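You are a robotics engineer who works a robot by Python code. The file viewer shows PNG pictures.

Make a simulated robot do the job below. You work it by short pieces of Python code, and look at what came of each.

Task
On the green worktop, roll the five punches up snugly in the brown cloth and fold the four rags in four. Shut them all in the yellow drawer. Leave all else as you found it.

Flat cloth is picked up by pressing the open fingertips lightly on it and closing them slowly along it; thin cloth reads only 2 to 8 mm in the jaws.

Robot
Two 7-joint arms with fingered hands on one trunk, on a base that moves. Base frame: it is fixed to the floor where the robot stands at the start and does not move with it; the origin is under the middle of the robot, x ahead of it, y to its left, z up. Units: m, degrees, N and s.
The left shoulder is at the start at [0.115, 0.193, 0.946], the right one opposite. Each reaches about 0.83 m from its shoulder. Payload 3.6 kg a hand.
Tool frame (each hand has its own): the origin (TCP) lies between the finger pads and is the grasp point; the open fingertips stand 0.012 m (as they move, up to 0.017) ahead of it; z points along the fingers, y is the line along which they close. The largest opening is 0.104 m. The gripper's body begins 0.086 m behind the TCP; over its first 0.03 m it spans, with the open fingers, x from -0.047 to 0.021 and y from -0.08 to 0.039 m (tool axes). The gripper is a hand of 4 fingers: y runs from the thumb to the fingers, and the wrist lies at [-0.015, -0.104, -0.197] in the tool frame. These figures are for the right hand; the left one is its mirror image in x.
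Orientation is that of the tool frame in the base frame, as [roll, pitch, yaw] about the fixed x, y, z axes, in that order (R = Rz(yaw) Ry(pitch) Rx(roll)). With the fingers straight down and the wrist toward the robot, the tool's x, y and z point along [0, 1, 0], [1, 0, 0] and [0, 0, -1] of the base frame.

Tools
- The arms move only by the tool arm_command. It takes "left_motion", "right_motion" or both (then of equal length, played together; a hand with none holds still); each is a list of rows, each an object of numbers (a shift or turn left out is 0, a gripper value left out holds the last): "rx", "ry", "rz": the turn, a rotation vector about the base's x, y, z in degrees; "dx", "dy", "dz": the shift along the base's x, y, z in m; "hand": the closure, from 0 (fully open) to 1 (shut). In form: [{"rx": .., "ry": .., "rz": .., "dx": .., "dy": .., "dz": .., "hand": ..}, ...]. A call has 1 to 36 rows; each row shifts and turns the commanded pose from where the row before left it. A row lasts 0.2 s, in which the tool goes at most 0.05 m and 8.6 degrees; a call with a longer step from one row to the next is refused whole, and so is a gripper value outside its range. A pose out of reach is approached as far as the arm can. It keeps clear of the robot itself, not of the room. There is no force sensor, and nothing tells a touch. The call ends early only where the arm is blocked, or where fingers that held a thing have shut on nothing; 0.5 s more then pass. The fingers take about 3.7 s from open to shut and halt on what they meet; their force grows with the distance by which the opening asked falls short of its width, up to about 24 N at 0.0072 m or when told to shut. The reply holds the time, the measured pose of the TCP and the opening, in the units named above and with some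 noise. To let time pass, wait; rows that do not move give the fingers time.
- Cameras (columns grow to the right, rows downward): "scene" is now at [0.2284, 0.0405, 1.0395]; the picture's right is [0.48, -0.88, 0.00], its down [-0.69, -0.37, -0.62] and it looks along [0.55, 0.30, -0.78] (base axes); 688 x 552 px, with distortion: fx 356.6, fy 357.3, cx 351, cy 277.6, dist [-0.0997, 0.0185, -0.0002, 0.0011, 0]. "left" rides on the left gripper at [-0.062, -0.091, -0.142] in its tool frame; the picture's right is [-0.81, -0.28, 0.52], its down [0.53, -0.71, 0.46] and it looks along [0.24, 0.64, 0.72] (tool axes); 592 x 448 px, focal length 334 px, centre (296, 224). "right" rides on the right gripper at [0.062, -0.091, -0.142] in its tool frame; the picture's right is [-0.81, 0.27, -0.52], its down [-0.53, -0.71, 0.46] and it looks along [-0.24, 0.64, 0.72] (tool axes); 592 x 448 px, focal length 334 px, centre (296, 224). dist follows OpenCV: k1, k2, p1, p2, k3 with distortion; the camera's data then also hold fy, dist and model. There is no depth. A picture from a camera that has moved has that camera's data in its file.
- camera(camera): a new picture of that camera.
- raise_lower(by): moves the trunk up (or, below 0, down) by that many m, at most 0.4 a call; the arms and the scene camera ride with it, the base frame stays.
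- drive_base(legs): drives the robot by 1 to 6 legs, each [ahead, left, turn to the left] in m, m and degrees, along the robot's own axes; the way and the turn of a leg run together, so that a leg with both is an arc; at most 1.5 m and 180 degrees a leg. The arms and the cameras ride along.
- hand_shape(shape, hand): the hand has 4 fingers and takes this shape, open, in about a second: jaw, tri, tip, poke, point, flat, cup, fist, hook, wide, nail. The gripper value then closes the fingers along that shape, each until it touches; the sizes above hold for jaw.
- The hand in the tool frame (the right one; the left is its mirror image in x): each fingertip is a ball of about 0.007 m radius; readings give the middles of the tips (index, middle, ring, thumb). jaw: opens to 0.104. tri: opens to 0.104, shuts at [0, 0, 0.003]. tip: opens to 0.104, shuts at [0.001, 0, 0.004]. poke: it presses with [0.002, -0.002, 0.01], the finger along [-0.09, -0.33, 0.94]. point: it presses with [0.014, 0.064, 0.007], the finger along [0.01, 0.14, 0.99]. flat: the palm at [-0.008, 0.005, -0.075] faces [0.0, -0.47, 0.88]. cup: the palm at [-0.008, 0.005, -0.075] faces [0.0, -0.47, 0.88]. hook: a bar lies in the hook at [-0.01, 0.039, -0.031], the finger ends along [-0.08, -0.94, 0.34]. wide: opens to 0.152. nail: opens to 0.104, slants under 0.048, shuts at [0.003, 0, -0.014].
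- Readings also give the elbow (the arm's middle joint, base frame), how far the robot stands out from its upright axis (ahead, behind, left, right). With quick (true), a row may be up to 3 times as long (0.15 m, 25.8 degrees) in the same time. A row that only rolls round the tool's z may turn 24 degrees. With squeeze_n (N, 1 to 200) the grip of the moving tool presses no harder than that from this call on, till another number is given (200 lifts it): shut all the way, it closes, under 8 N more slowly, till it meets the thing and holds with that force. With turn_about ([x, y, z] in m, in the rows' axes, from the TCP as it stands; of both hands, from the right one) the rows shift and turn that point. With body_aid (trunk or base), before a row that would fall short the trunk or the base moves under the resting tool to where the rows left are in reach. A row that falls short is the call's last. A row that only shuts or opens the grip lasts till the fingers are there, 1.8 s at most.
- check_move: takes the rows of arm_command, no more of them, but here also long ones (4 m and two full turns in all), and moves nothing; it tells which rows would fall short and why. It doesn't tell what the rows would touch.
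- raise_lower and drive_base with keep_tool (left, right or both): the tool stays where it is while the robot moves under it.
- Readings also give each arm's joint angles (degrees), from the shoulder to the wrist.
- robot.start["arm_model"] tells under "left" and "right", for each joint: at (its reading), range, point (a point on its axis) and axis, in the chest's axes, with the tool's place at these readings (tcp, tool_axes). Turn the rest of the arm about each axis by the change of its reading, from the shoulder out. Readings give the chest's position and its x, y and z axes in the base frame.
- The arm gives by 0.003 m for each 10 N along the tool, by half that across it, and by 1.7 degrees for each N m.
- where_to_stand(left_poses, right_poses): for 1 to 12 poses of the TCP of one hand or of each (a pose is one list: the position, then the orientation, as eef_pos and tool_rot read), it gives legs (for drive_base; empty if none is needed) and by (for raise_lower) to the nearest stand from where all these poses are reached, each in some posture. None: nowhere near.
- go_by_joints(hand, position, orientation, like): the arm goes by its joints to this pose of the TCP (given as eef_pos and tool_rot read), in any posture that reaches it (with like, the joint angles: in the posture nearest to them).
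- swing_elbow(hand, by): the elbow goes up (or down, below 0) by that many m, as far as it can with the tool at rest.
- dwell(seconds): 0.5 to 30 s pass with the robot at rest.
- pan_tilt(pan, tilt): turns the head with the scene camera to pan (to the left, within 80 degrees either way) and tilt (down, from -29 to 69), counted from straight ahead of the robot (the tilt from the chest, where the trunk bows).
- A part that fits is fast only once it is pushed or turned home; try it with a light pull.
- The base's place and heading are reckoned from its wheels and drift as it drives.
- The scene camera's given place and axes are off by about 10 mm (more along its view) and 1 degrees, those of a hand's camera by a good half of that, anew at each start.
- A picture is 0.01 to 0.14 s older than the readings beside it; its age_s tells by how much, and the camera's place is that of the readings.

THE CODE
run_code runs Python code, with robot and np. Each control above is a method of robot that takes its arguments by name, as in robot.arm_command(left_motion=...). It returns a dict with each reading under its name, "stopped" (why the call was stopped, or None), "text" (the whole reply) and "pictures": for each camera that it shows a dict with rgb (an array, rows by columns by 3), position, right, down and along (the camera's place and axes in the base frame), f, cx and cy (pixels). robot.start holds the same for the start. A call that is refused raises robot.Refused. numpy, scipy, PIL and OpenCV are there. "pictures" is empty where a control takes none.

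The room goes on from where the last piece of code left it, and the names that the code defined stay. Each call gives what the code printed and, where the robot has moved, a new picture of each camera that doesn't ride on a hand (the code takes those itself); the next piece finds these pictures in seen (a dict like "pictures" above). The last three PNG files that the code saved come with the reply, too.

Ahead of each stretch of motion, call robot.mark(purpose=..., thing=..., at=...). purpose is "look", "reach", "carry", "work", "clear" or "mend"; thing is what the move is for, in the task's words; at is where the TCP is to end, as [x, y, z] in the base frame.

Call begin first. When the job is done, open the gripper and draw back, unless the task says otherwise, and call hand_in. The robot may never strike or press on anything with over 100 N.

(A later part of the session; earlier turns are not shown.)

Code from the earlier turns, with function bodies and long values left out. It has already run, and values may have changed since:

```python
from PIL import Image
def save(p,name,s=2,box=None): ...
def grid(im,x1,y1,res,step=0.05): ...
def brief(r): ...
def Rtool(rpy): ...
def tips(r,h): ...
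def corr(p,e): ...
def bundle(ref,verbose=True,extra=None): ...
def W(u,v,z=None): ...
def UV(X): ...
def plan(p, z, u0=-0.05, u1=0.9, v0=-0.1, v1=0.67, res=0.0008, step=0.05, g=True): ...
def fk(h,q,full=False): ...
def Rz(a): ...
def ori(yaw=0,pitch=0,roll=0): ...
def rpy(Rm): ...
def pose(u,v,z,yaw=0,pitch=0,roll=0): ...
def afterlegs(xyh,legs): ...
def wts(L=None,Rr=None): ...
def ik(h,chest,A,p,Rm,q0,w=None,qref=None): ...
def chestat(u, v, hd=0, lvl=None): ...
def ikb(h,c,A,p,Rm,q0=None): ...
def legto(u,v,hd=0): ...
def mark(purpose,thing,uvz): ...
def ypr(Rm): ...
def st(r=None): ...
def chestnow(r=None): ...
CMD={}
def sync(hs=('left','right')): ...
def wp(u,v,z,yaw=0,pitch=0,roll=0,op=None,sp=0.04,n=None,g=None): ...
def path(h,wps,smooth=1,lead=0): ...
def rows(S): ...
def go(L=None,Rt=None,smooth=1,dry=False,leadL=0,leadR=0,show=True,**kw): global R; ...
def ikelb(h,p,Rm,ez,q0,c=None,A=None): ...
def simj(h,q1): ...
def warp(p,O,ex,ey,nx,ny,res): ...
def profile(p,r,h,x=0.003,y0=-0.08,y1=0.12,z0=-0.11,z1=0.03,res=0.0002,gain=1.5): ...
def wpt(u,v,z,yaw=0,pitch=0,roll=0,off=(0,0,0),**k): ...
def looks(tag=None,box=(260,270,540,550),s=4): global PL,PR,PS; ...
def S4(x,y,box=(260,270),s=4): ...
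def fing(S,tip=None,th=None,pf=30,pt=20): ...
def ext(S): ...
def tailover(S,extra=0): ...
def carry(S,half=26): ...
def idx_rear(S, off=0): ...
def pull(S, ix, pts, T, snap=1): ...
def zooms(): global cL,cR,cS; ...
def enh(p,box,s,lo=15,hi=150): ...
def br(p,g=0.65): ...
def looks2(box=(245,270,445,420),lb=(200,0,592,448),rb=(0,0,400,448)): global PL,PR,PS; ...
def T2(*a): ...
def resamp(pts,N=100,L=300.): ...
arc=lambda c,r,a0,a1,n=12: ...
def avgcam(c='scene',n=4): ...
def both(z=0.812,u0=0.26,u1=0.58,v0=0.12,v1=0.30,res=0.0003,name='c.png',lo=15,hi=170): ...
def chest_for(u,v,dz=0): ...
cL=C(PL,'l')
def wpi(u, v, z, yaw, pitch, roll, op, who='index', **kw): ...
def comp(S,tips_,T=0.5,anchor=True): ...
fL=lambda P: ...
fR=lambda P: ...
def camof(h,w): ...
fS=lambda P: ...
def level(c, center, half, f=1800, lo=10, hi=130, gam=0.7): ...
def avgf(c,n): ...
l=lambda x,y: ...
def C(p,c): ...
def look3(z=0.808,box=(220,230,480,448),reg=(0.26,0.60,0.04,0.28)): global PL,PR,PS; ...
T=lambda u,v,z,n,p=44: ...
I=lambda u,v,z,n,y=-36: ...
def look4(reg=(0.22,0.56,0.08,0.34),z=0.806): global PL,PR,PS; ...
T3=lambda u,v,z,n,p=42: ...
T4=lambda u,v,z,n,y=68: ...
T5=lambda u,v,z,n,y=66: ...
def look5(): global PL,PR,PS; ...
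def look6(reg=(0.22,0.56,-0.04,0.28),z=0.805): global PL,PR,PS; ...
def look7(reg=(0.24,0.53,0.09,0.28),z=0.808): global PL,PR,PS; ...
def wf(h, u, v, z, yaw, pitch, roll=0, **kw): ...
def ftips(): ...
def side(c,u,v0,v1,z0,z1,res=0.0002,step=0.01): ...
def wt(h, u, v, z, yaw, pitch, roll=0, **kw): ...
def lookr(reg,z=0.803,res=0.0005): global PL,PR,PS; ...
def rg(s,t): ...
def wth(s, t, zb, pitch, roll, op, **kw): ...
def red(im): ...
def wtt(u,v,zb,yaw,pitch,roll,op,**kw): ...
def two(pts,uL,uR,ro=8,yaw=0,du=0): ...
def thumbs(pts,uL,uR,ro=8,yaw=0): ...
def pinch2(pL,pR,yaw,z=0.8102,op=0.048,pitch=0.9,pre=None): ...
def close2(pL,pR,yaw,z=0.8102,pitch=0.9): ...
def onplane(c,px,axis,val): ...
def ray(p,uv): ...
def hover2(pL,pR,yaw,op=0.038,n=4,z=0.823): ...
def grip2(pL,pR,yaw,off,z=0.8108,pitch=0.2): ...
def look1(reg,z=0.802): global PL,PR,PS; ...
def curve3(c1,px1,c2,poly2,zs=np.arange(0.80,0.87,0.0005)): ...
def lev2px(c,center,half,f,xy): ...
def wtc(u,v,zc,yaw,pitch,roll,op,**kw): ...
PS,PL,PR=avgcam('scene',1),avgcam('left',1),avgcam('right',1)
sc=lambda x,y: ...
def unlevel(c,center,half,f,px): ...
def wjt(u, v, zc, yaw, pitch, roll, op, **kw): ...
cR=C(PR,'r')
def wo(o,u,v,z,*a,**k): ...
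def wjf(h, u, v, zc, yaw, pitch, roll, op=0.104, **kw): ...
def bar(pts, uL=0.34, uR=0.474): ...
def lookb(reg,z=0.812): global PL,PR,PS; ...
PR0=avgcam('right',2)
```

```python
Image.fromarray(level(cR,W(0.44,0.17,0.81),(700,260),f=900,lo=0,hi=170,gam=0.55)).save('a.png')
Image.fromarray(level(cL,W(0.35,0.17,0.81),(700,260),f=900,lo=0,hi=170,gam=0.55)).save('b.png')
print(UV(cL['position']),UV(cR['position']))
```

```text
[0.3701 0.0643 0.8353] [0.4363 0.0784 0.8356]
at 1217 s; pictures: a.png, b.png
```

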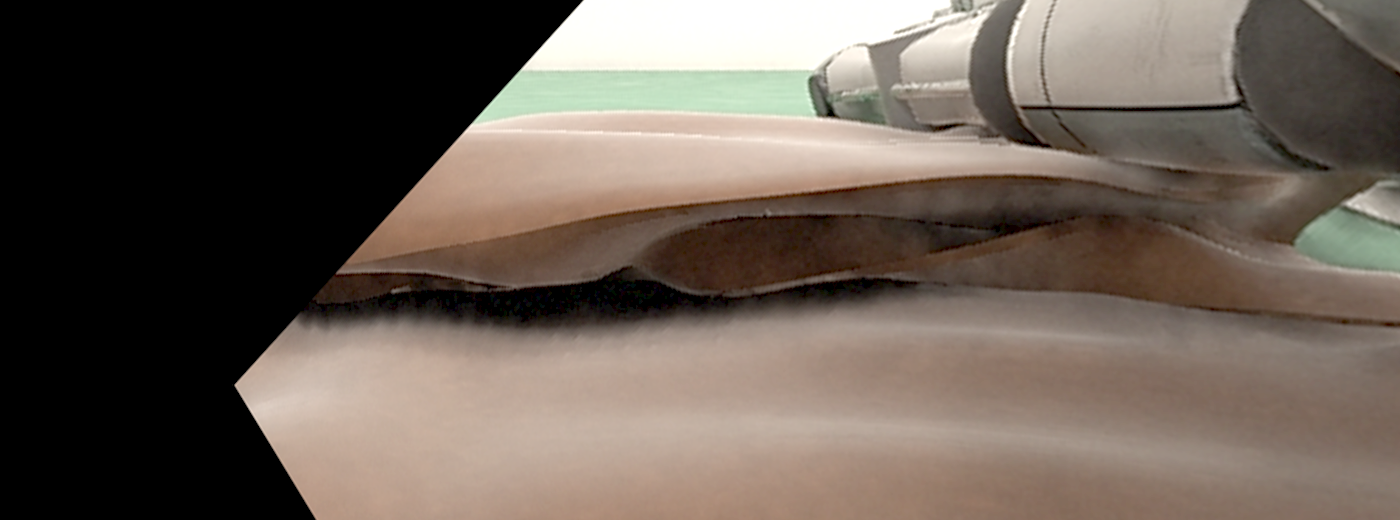

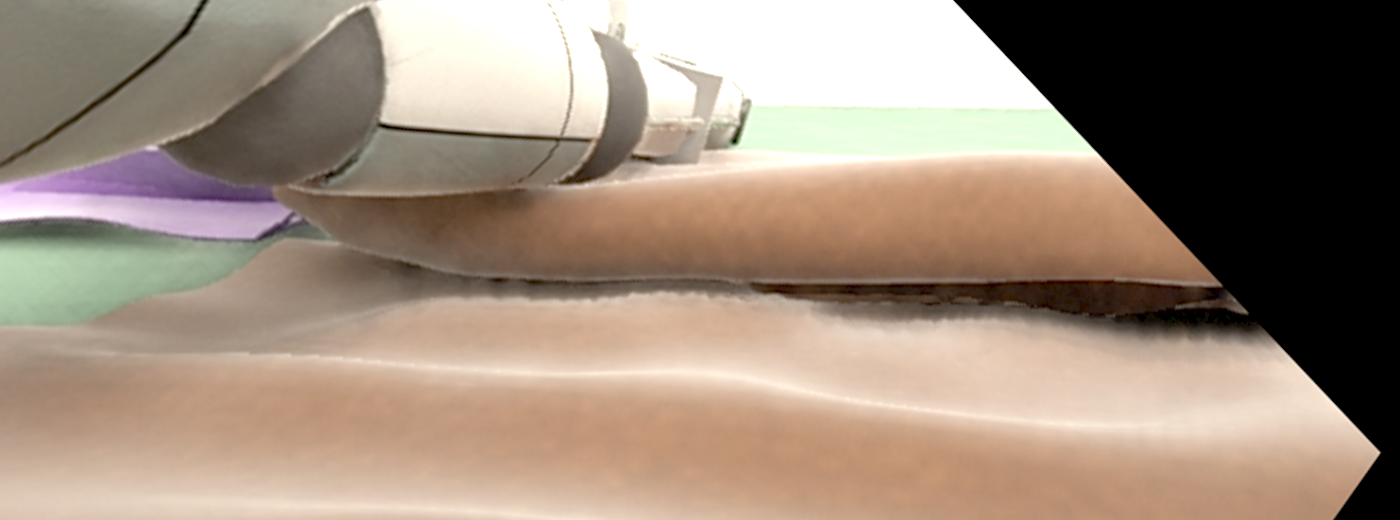

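```python
mark('mend','brown cloth: take the slack out of the first turn',UV(wt('right',0.474,0.353,0.816,0,26,11)['p']))
go(**bar([(0.285,0.8188,0.298,0.8180,5),(0.338,0.8168,0.351,0.8163,6)]))
lookb((0.26,0.56,0.10,0.34))
```

```text
left uvz [0.2921 0.3039 0.7589] ypr [ 0.2 25.9 -9.6] open 0.096 flat q [ 58.  25. -76.  76. -26. -56.  88.] elb [ 0.11 -0.05  1.01]
right uvz [0.5235 0.3173 0.7578] ypr [-0.4 25.7 10.9] open 0.0 flat q [ 62.  22. -80.  71. -23. -58.  91.] elb [ 0.7  -0.03  1.02]
t 1219.6 base [ 0.4173 -0.2784] 0.3 chest [ 0.4149 -0.2515  1.249 ]
 err left [ 0.3 -0.1  2.2] tips z [0.8143 0.8174 0.8203 0.8136]
 err right [0.6 0.7 0.8] tips z [0.8126 0.8158 0.8197 0.8098]
at 1220 s; pictures: scene, a.png, b.png
```

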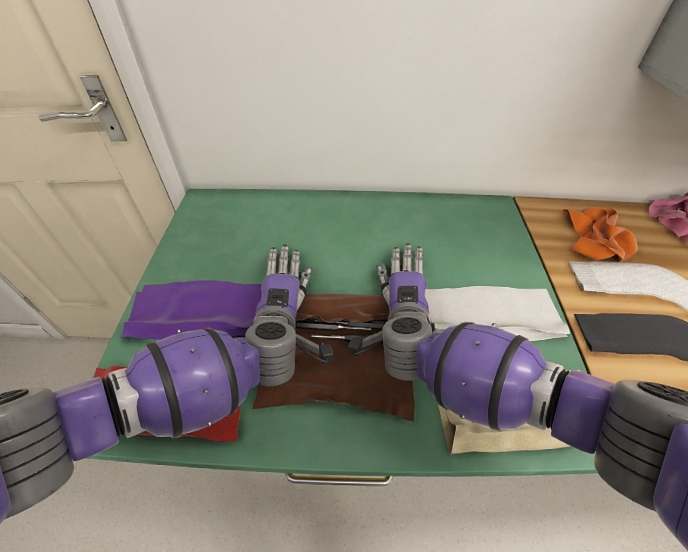

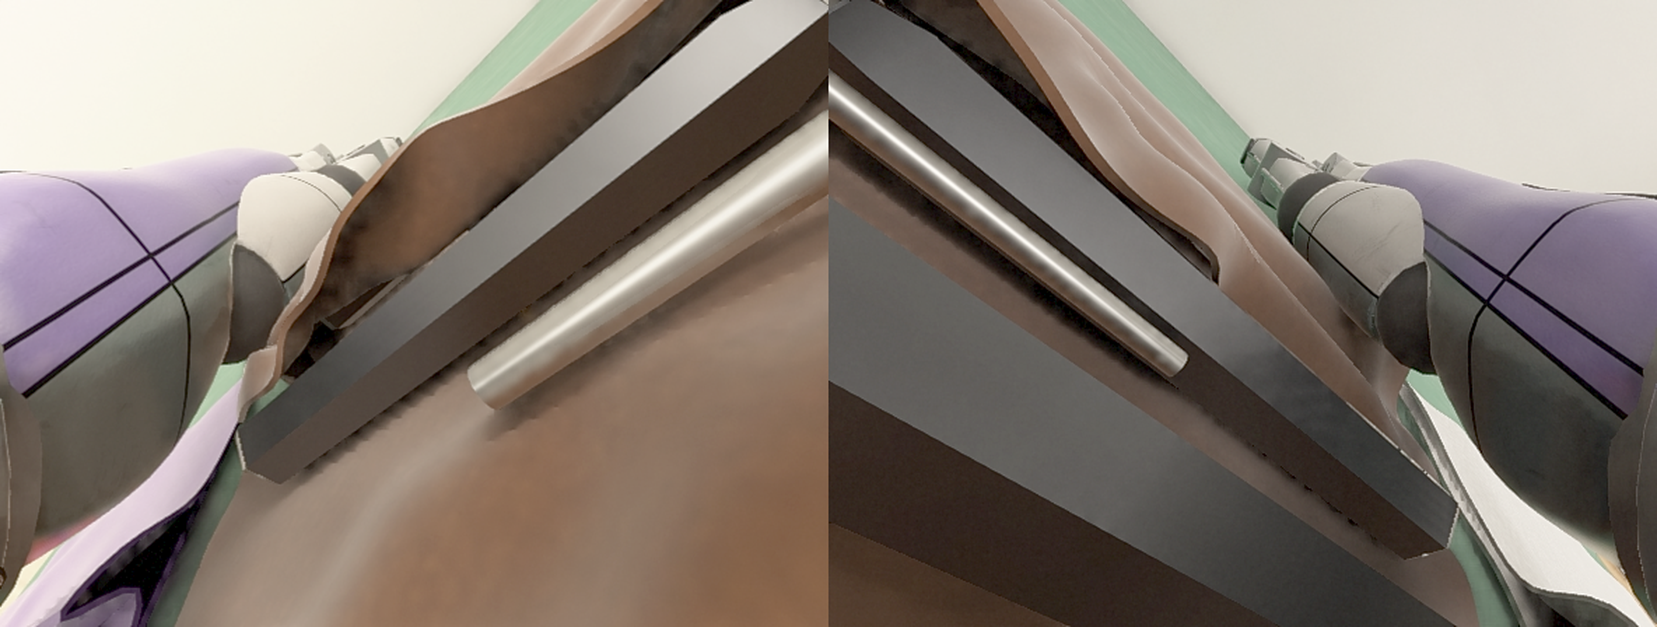

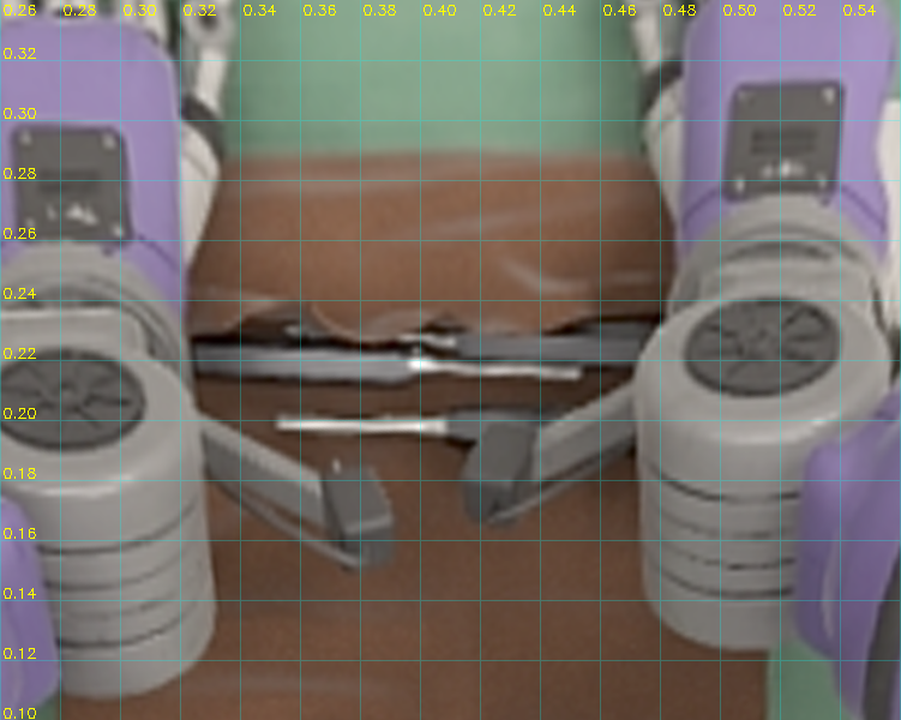

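```python
mark('mend','front punches: push the row together',(0.42,0.125,0.822))
go(Rt=[wt('right',0.476,0.351,0.845,0,26,10,n=2),wp(0.50,0.22,0.838,0,14,3,n=3),wp(0.47,0.14,0.865,0,4,-3,n=3)],
   L=[wt('left',0.338,0.338,0.845,0,26,-10,n=2),wp(0.24,0.25,0.845,-22,14,0,n=3),wp(0.18,0.22,0.86,-44,8,4,n=3)],show=False)
R=robot.hand_shape(shape='jaw',hand='right');sync(['right']);CMD['right'][2]=0
R=robot.hand_shape(shape='tip',hand='left');sync(['left']);CMD['left'][2]=0
go(Rt=[wjf('right',0.433,0.174,0.842,0,-5,-5,n=3),wjf('right',0.432,0.174,0.828,0,-5,-5,n=2)],L=[wp(0.19,0.235,0.855,-56,6,8,op=0.06,n=5)])
ftips()
lookr((0.26,0.56,0.14,0.34),z=0.81,res=0.0004)
```

```text
Traceback (most recent call last):
  File "code401", line 2, in <module>
    go(Rt=[wt('right',0.476,0.351,0.845,0,26,10,n=2),wp(0.50,0.22,0.838,0,14,3,n=3),wp(0.47,0.14,0.865,0,4,-3,n=3)],
    ~~^^^^^^^^^^^^^^^^^^^^^^^^^^^^^^^^^^^^^^^^^^^^^^^^^^^^^^^^^^^^^^^^^^^^^^^^^^^^^^^^^^^^^^^^^^^^^^^^^^^^^^^^^^^^^^
  File "code14", line 48, in go
    R=robot.arm_command(**{h+'_motion':RW[h][i:i+36] for h in S},**kw)
Refused: row 4 steps farther than a row can; nothing moved
at 1220 s; pictures: scene
```

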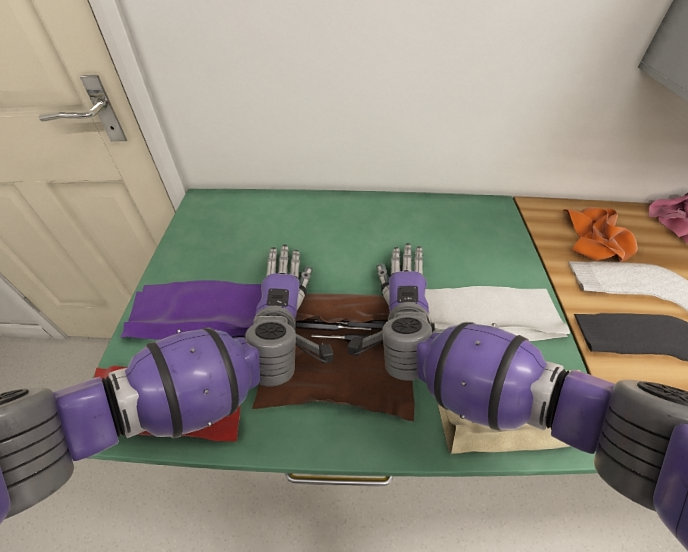

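```python
go(Rt=[wt('right',0.476,0.351,0.845,0,26,10,n=2),wp(0.50,0.22,0.838,0,14,3,n=4),wp(0.47,0.14,0.865,0,4,-3,n=4)],
   L=[wt('left',0.338,0.338,0.845,0,26,-10,n=2),wp(0.24,0.25,0.845,-22,14,0,n=4),wp(0.18,0.22,0.86,-44,8,4,n=4)],show=False)
R=robot.hand_shape(shape='jaw',hand='right');sync(['right']);CMD['right'][2]=0
R=robot.hand_shape(shape='tip',hand='left');sync(['left']);CMD['left'][2]=0
go(Rt=[wjf('right',0.433,0.174,0.842,0,-5,-5,n=3),wjf('right',0.432,0.174,0.828,0,-5,-5,n=2)],L=[wp(0.19,0.235,0.855,-56,6,8,op=0.06,n=5)])
ftips()
lookr((0.26,0.56,0.14,0.34),z=0.81,res=0.0004)
```

```text
left uvz [0.1909 0.2343 0.8557] ypr [-56.1   5.9   8.1] open 0.0531 tip q [ 116.   44. -145.   77.    7.   30.   83.] elb [0.02 0.   1.24]
right uvz [0.4214 0.1158 0.8384] ypr [ 0.1 -5.1 -5.1] open 0.1035 jaw q [ 60.  29. -75. 117.  15. -87.  80.] elb [ 0.73 -0.04  1.03]
t 1226.7 base [ 0.4173 -0.2784] 0.3 chest [ 0.4149 -0.2512  1.2495]
 err left [ 0.9 -0.7  0.7] tips z [0.8485 0.8941 0.8995 0.8426]
 err right [0.1 0.1 0.3] tips z [0.8234 0.821  0.823  0.8349]
left [[0.2191, 0.2512, 0.8555], [0.1753, 0.2427, 0.9011], [0.1623, 0.2541, 0.9065], [0.1645, 0.215, 0.8496]]
right [[0.4149, 0.1736, 0.8304], [0.4322, 0.1745, 0.828], [0.4493, 0.1756, 0.83], [0.4212, 0.0572, 0.8419]]
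at 1227 s; pictures: scene, a.png, b.png, c.png
```

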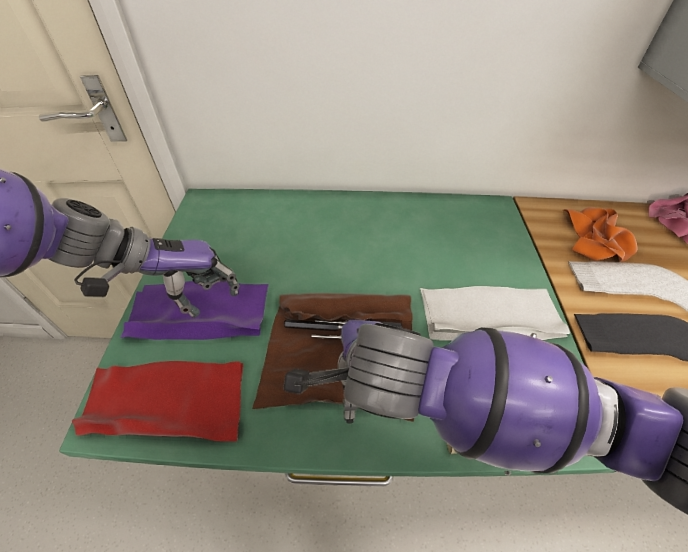

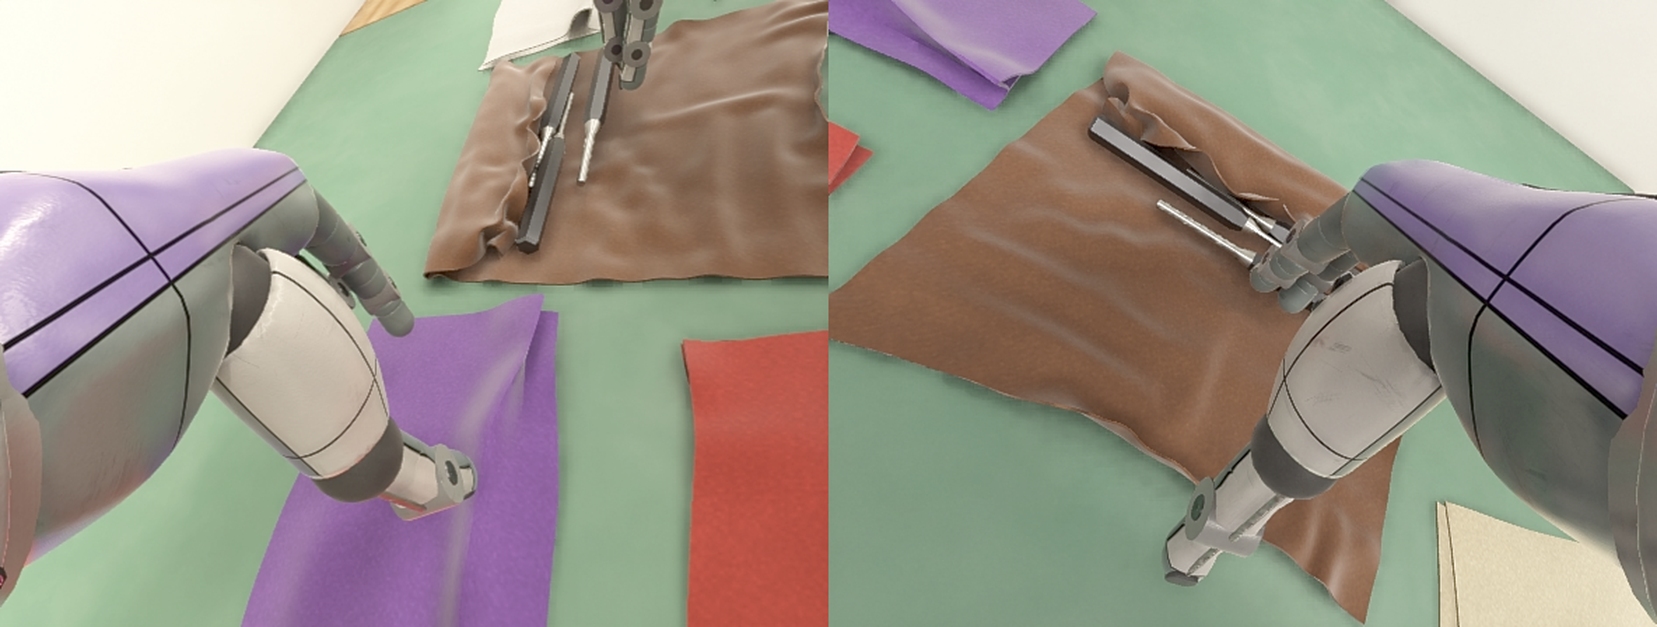

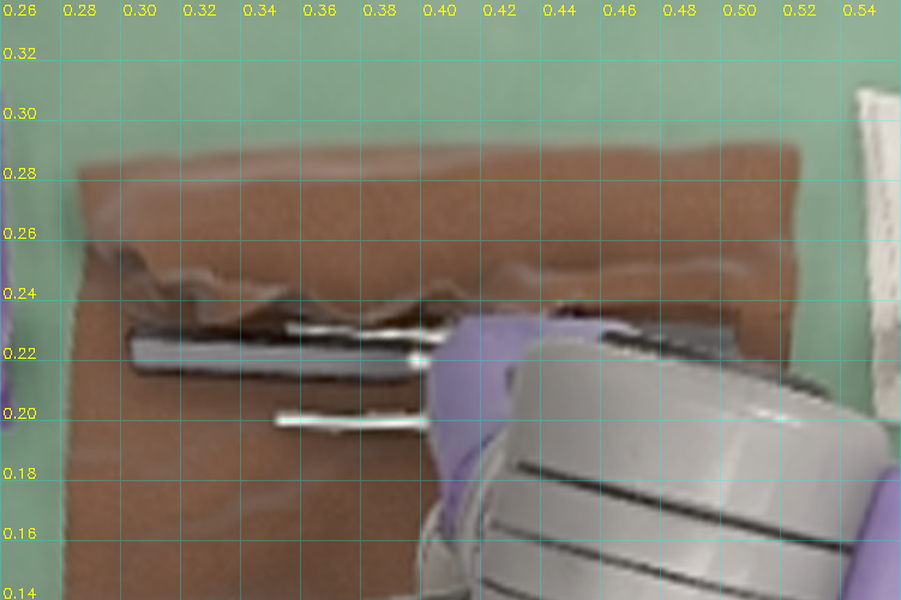

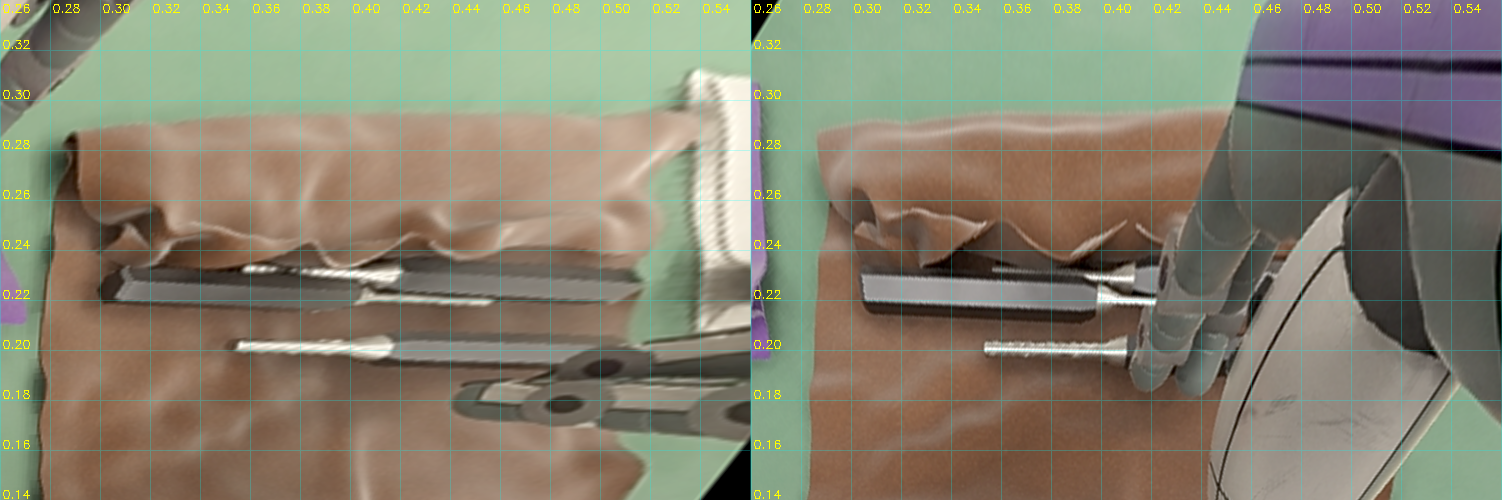

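```python
Image.fromarray(level(cL,W(0.42,0.24,0.812),(500,450),f=3600,lo=20,hi=190)).save('a.png')
Image.fromarray(level(cR,W(0.37,0.24,0.812),(700,300),f=2400,lo=20,hi=190)).save('b.png')
Image.fromarray(level(C(avgcam('scene',8),'s'),W(0.47,0.245,0.812),(500,300),f=6000,lo=20,hi=170)).save('c.png')
```

```text
at 1227 s; pictures: a.png, b.png, c.png
```

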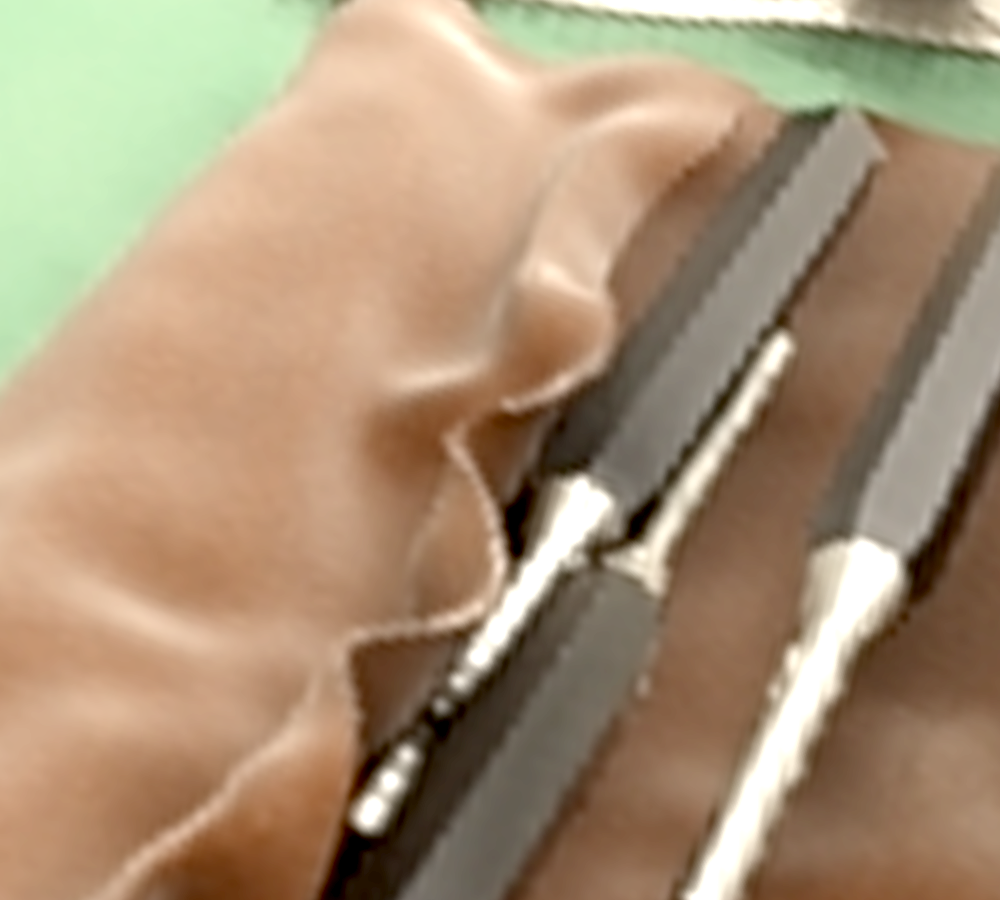

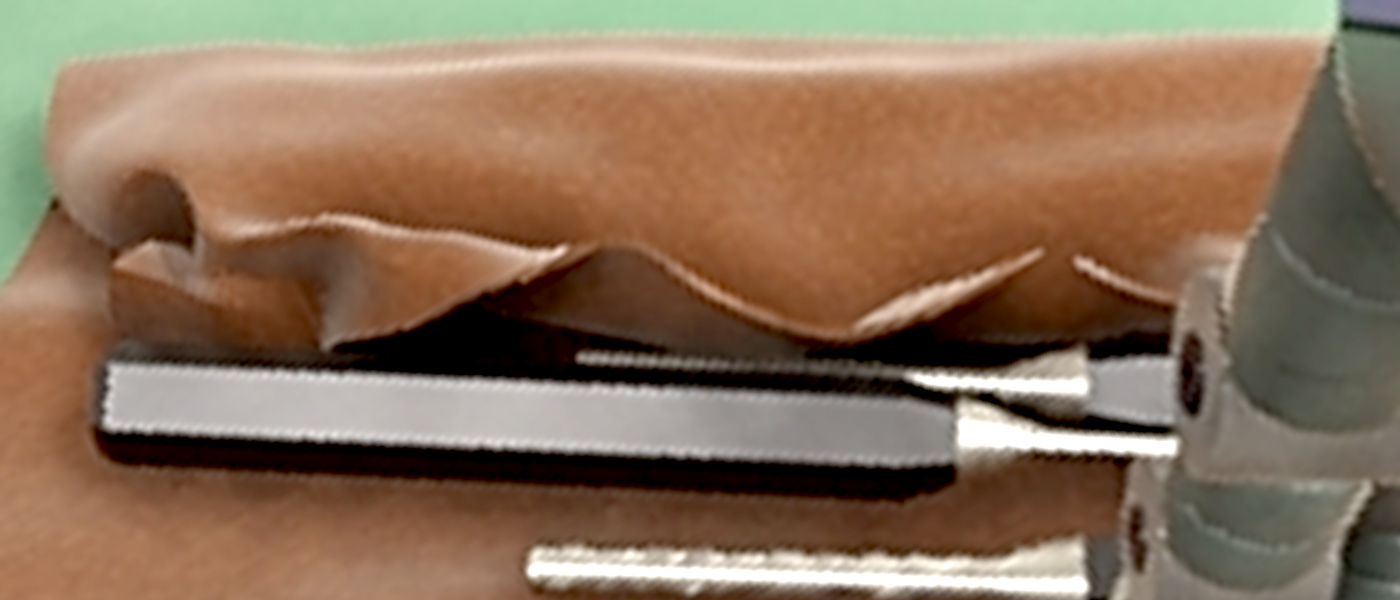

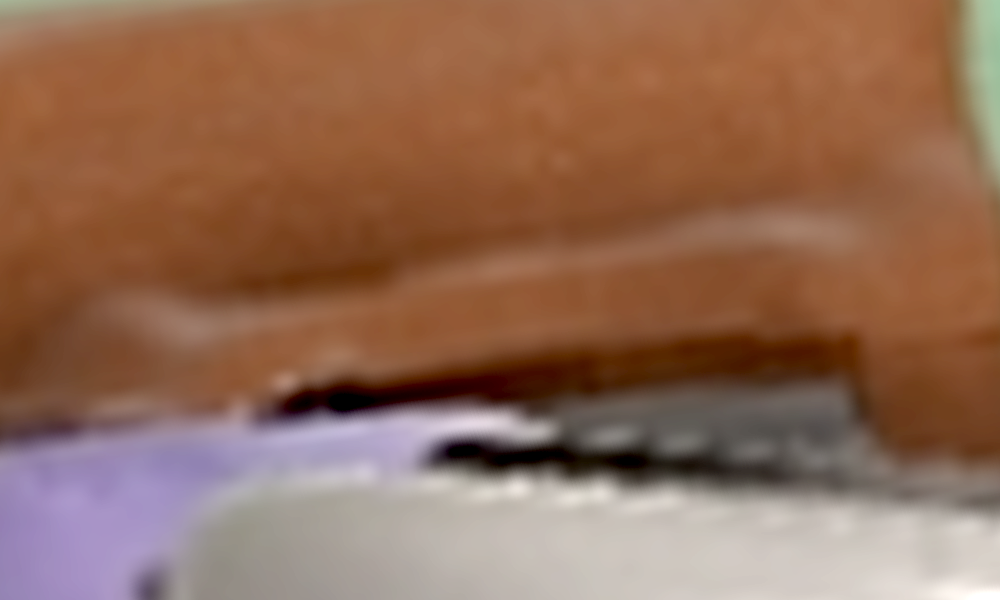

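```python
go(Rt=[wjf('right',0.432,0.179,0.8118,0,-5,-5,n=3),wjf('right',0.432,0.1965,0.8115,0,-5,-5,n=6),wjf('right',0.432,0.1965,0.8115,0,-5,-5,n=1)],smooth=0,show=False)
mark('reach','inner hem of the brown cloth',(0.482,0.25,0.815))
go(Rt=[wjf('right',0.433,0.192,0.835,0,-4,-5,n=2),wp(0.475,0.20,0.865,0,-2,-7,n=3)],show=False)
R=robot.hand_shape(shape='tip',hand='right');sync(['right']);CMD['right'][2]=0
go(Rt=[wp(0.484,0.25,0.86,0,0,-8,op=0.05,n=6),wp(0.484,0.25,0.845,0,0,-8,op=0.022,n=6)],L=[wp(0.27,0.245,0.868,-28,3,8,op=0.05,n=6),wp(0.336,0.246,0.85,0,0,8,op=0.022,n=6)],squeeze_n=7)
ftips()
lookr((0.26,0.56,0.16,0.32),z=0.812,res=0.0004)
```

```text
left uvz [0.3361 0.2458 0.8504] ypr [-0.2 -0.1  8.3] open 0.0229 tip q [ 107.   32. -123.  100.   32.  -47.  105.] elb [0.08 0.04 1.21]
right uvz [0.4844 0.2493 0.845 ] ypr [-0.1 -0.2 -7.6] open 0.0203 tip q [ 67.  34. -69.  99.  24. -66.  68.] elb [ 0.76 -0.02  1.06]
t 1234.6 base [ 0.4173 -0.2785] 0.3 chest [ 0.4147 -0.251   1.2489]
 err left [ 0.1 -0.2  0.4] tips z [0.8388 0.891  0.8959 0.8417]
 err right [ 0.4 -0.7  0. ] tips z [0.8348 0.8845 0.89   0.8348]
left [[0.3375, 0.2621, 0.8458], [0.3202, 0.2416, 0.898], [0.304, 0.2387, 0.9029], [0.3361, 0.2285, 0.8487]]
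right [[0.4836, 0.2635, 0.8418], [0.4996, 0.2455, 0.8915], [0.5165, 0.243, 0.897], [0.4846, 0.2326, 0.8418]]
at 1235 s; pictures: scene, a.png, b.png, c.png
```

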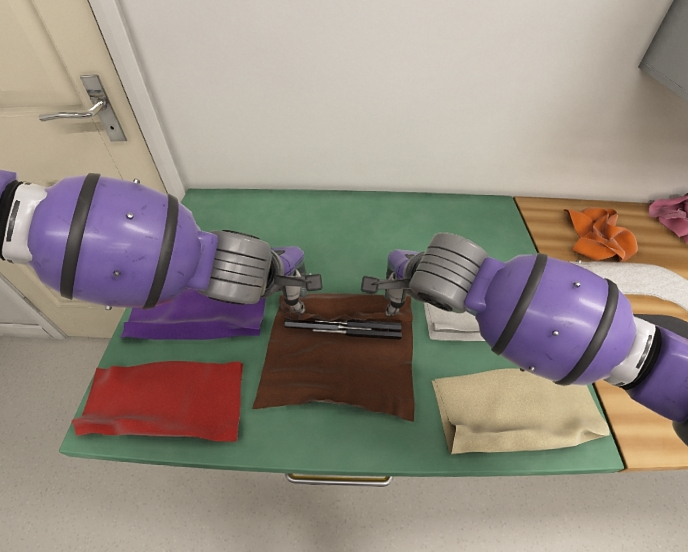

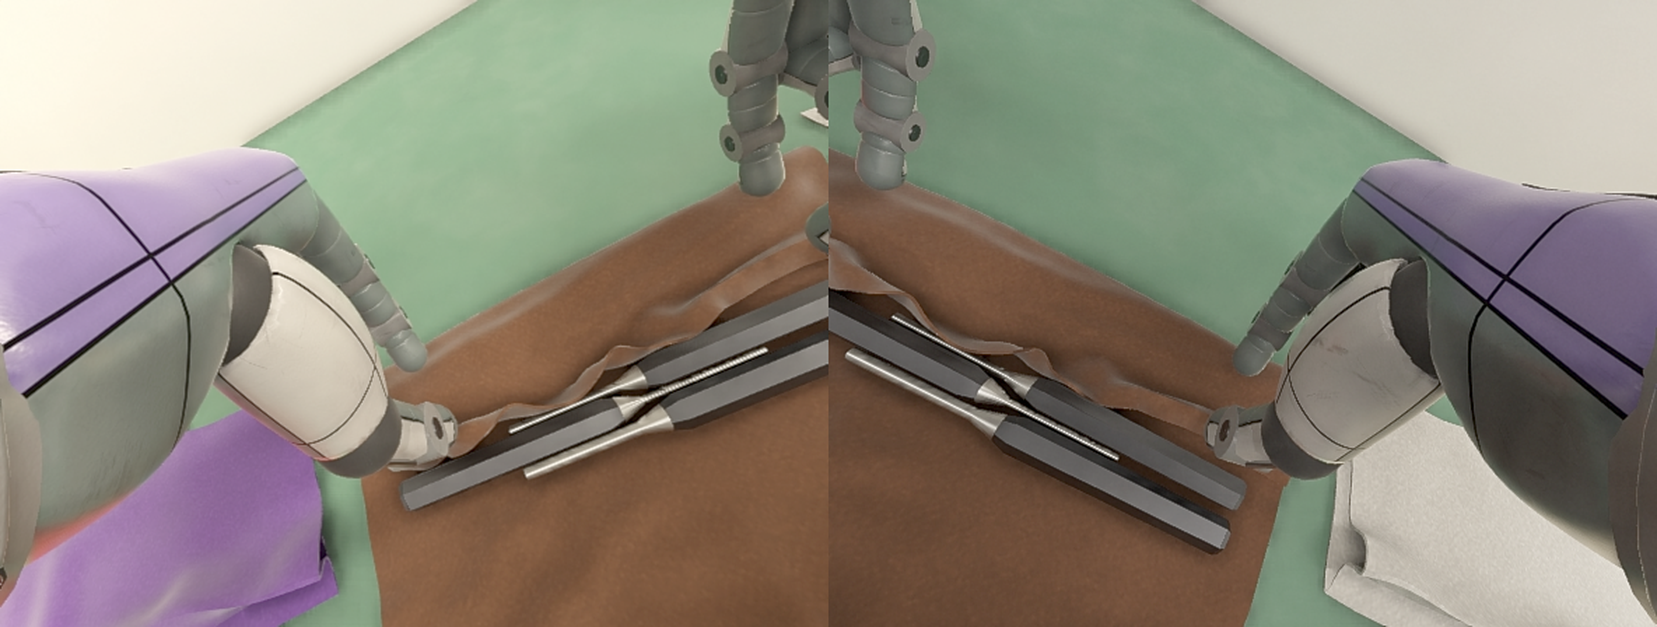

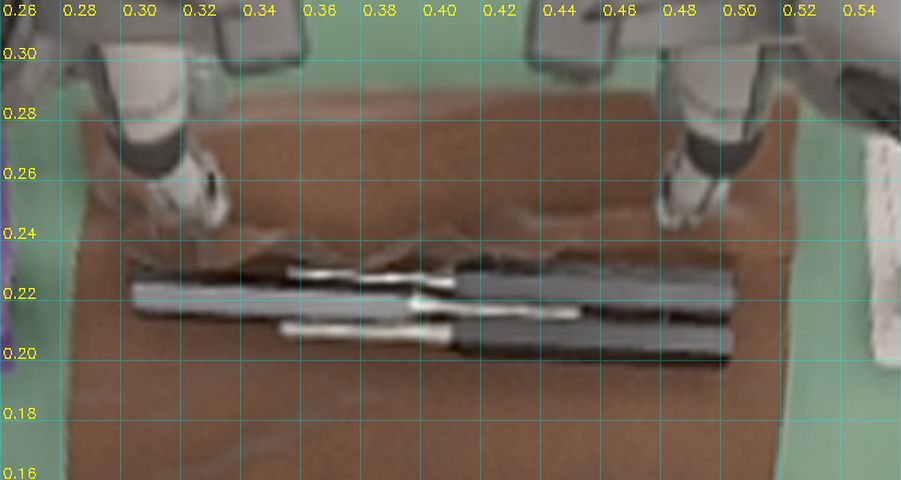

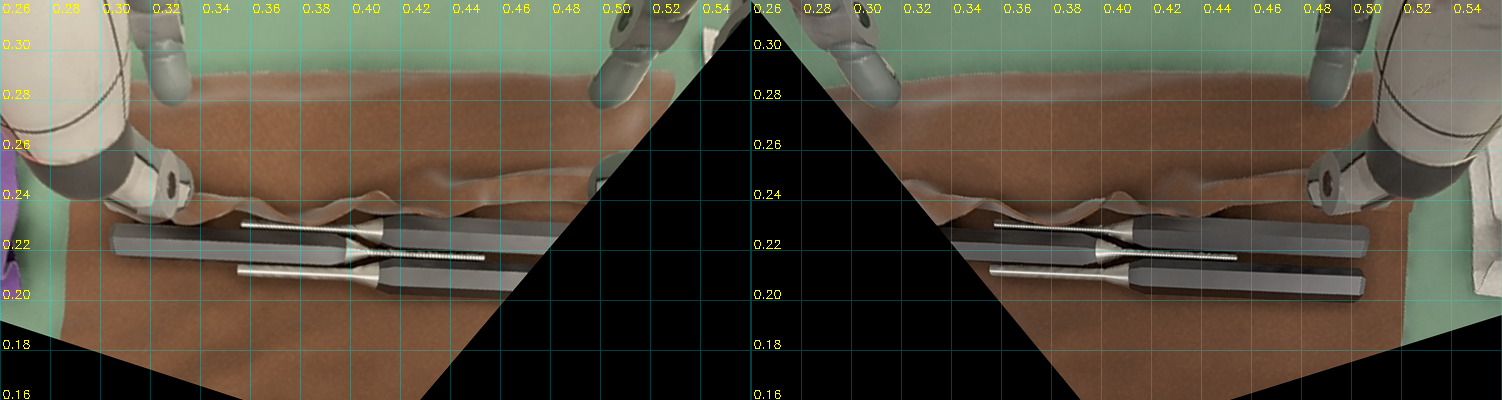

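```python
oL,oR=[UV(R[h+'_eef_pos'])-UV(CMD[h][0]) for h in ('left','right')]
go(L=[wtc(0.354,0.226,0.832,0,4,8,0.016,n=3),wtc(0.354,0.229,0.8235,0,4,8,0.016,n=2),wtc(0.354,0.236,0.8138,0,4,8,0.016,n=3)],
   Rt=[wtc(0.482,0.2335,0.826,0,3.5,-8,0.018,n=3),wtc(0.482,0.2335,0.8102,0,3.5,-8,0.018,n=5)],smooth=0,squeeze_n=7)
ftips()
lookr((0.26,0.56,0.16,0.32),z=0.812,res=0.0004)
```

```text
left uvz [0.3536 0.2502 0.8196] ypr [-0.2  4.   8.1] open 0.0157 tip q [ 100.   28. -121.   96.   22.  -49.  110.] elb [0.09 0.04 1.17]
right uvz [0.4822 0.2491 0.8142] ypr [ 0.   3.6 -7.7] open 0.0191 tip q [ 62.  33. -70.  96.  16. -60.  71.] elb [ 0.75 -0.04  1.04]
t 1236.5 base [ 0.4173 -0.2785] 0.3 chest [ 0.4148 -0.2509  1.2489]
 err left [ 0.1 -0.5  1.3] tips z [0.8097 0.8576 0.8631 0.8082]
 err right [-0.3 -0.1 -0.4] tips z [0.8041 0.8518 0.8576 0.8029]
left [[0.3555, 0.2643, 0.8167], [0.3374, 0.2431, 0.8646], [0.321, 0.24, 0.8701], [0.3549, 0.2341, 0.8152]]
right [[0.4811, 0.2644, 0.8111], [0.4977, 0.2432, 0.8588], [0.5139, 0.2397, 0.8646], [0.4825, 0.2327, 0.8099]]
at 1237 s; pictures: scene, a.png, b.png, c.png
```

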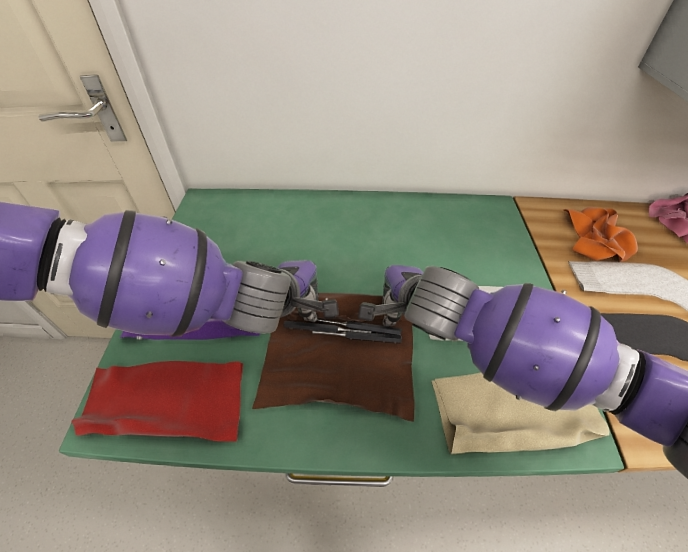

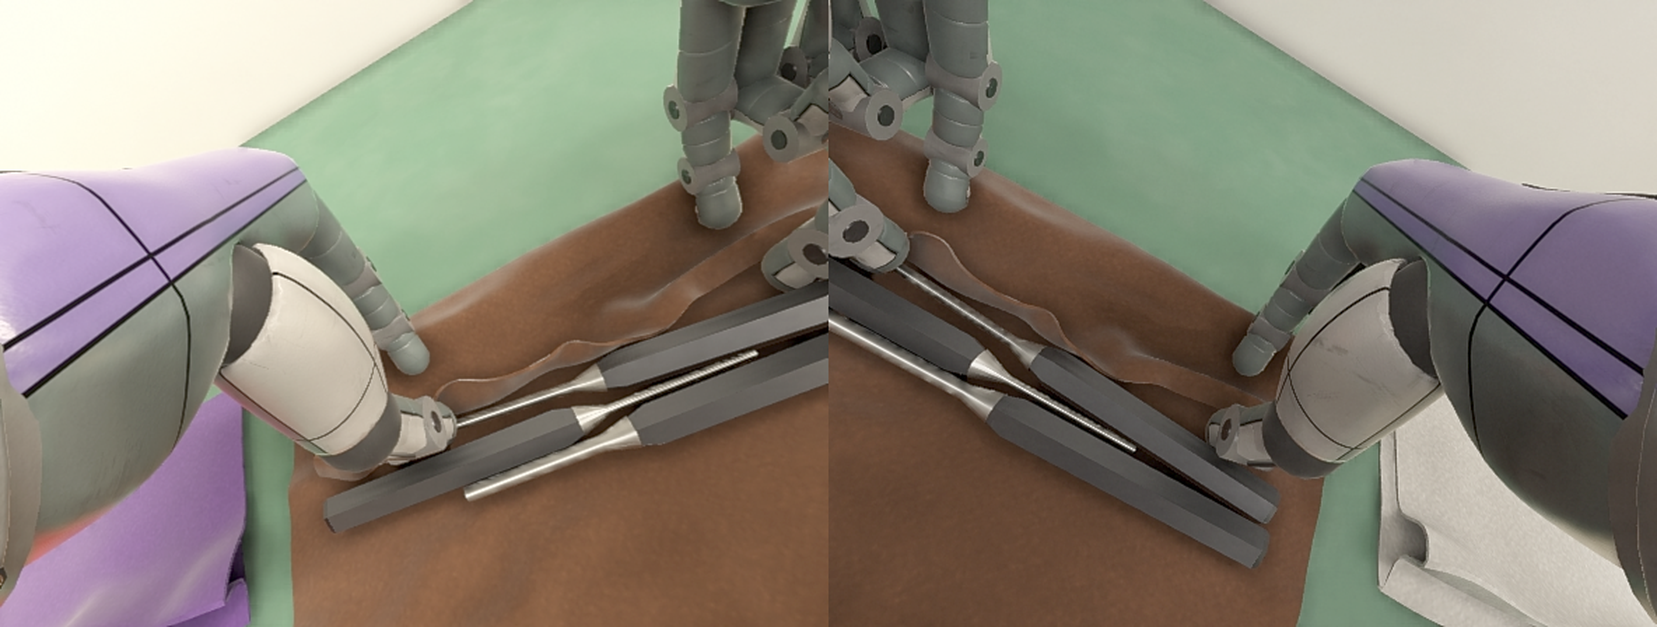

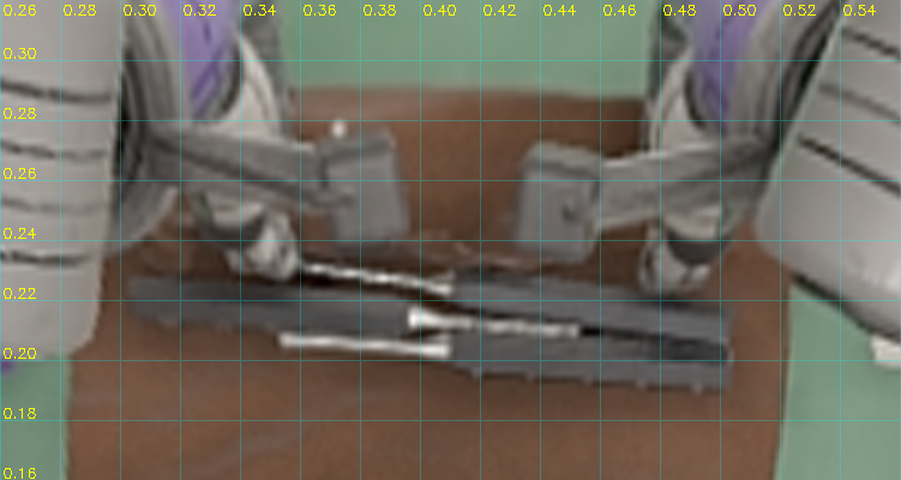

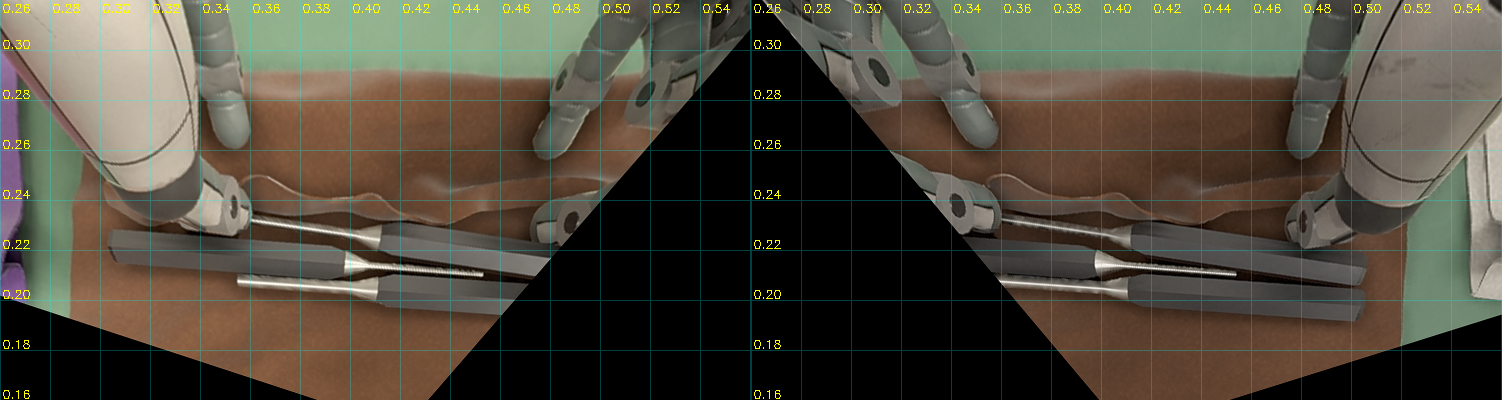

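```python
import inspect, linecache
st()
```

```text
left uvz [0.3536 0.2502 0.8196] ypr [-0.2  4.   8.1] open 0.0157 tip q [ 100.   28. -121.   96.   22.  -49.  110.] elb [0.09 0.04 1.17]
right uvz [0.4822 0.2491 0.8142] ypr [ 0.   3.6 -7.7] open 0.0191 tip q [ 62.  33. -70.  96.  16. -60.  71.] elb [ 0.75 -0.04  1.04]
t 1236.5 base [ 0.4173 -0.2785] 0.3 chest [ 0.4148 -0.2509  1.2489]
at 1237 s; pictures: none, as the robot has not moved
```

```python
lookr((0.24,0.58,0.02,0.36),z=0.812)
save(br(PS),'c.png',1.6)
ftips()
```

```text
left [[0.3555, 0.2643, 0.8167], [0.3374, 0.2431, 0.8646], [0.321, 0.24, 0.8701], [0.3549, 0.2341, 0.8152]]
right [[0.4811, 0.2644, 0.8111], [0.4977, 0.2432, 0.8588], [0.5139, 0.2397, 0.8646], [0.4825, 0.2327, 0.8099]]
at 1237 s; pictures: a.png, b.png, c.png
```

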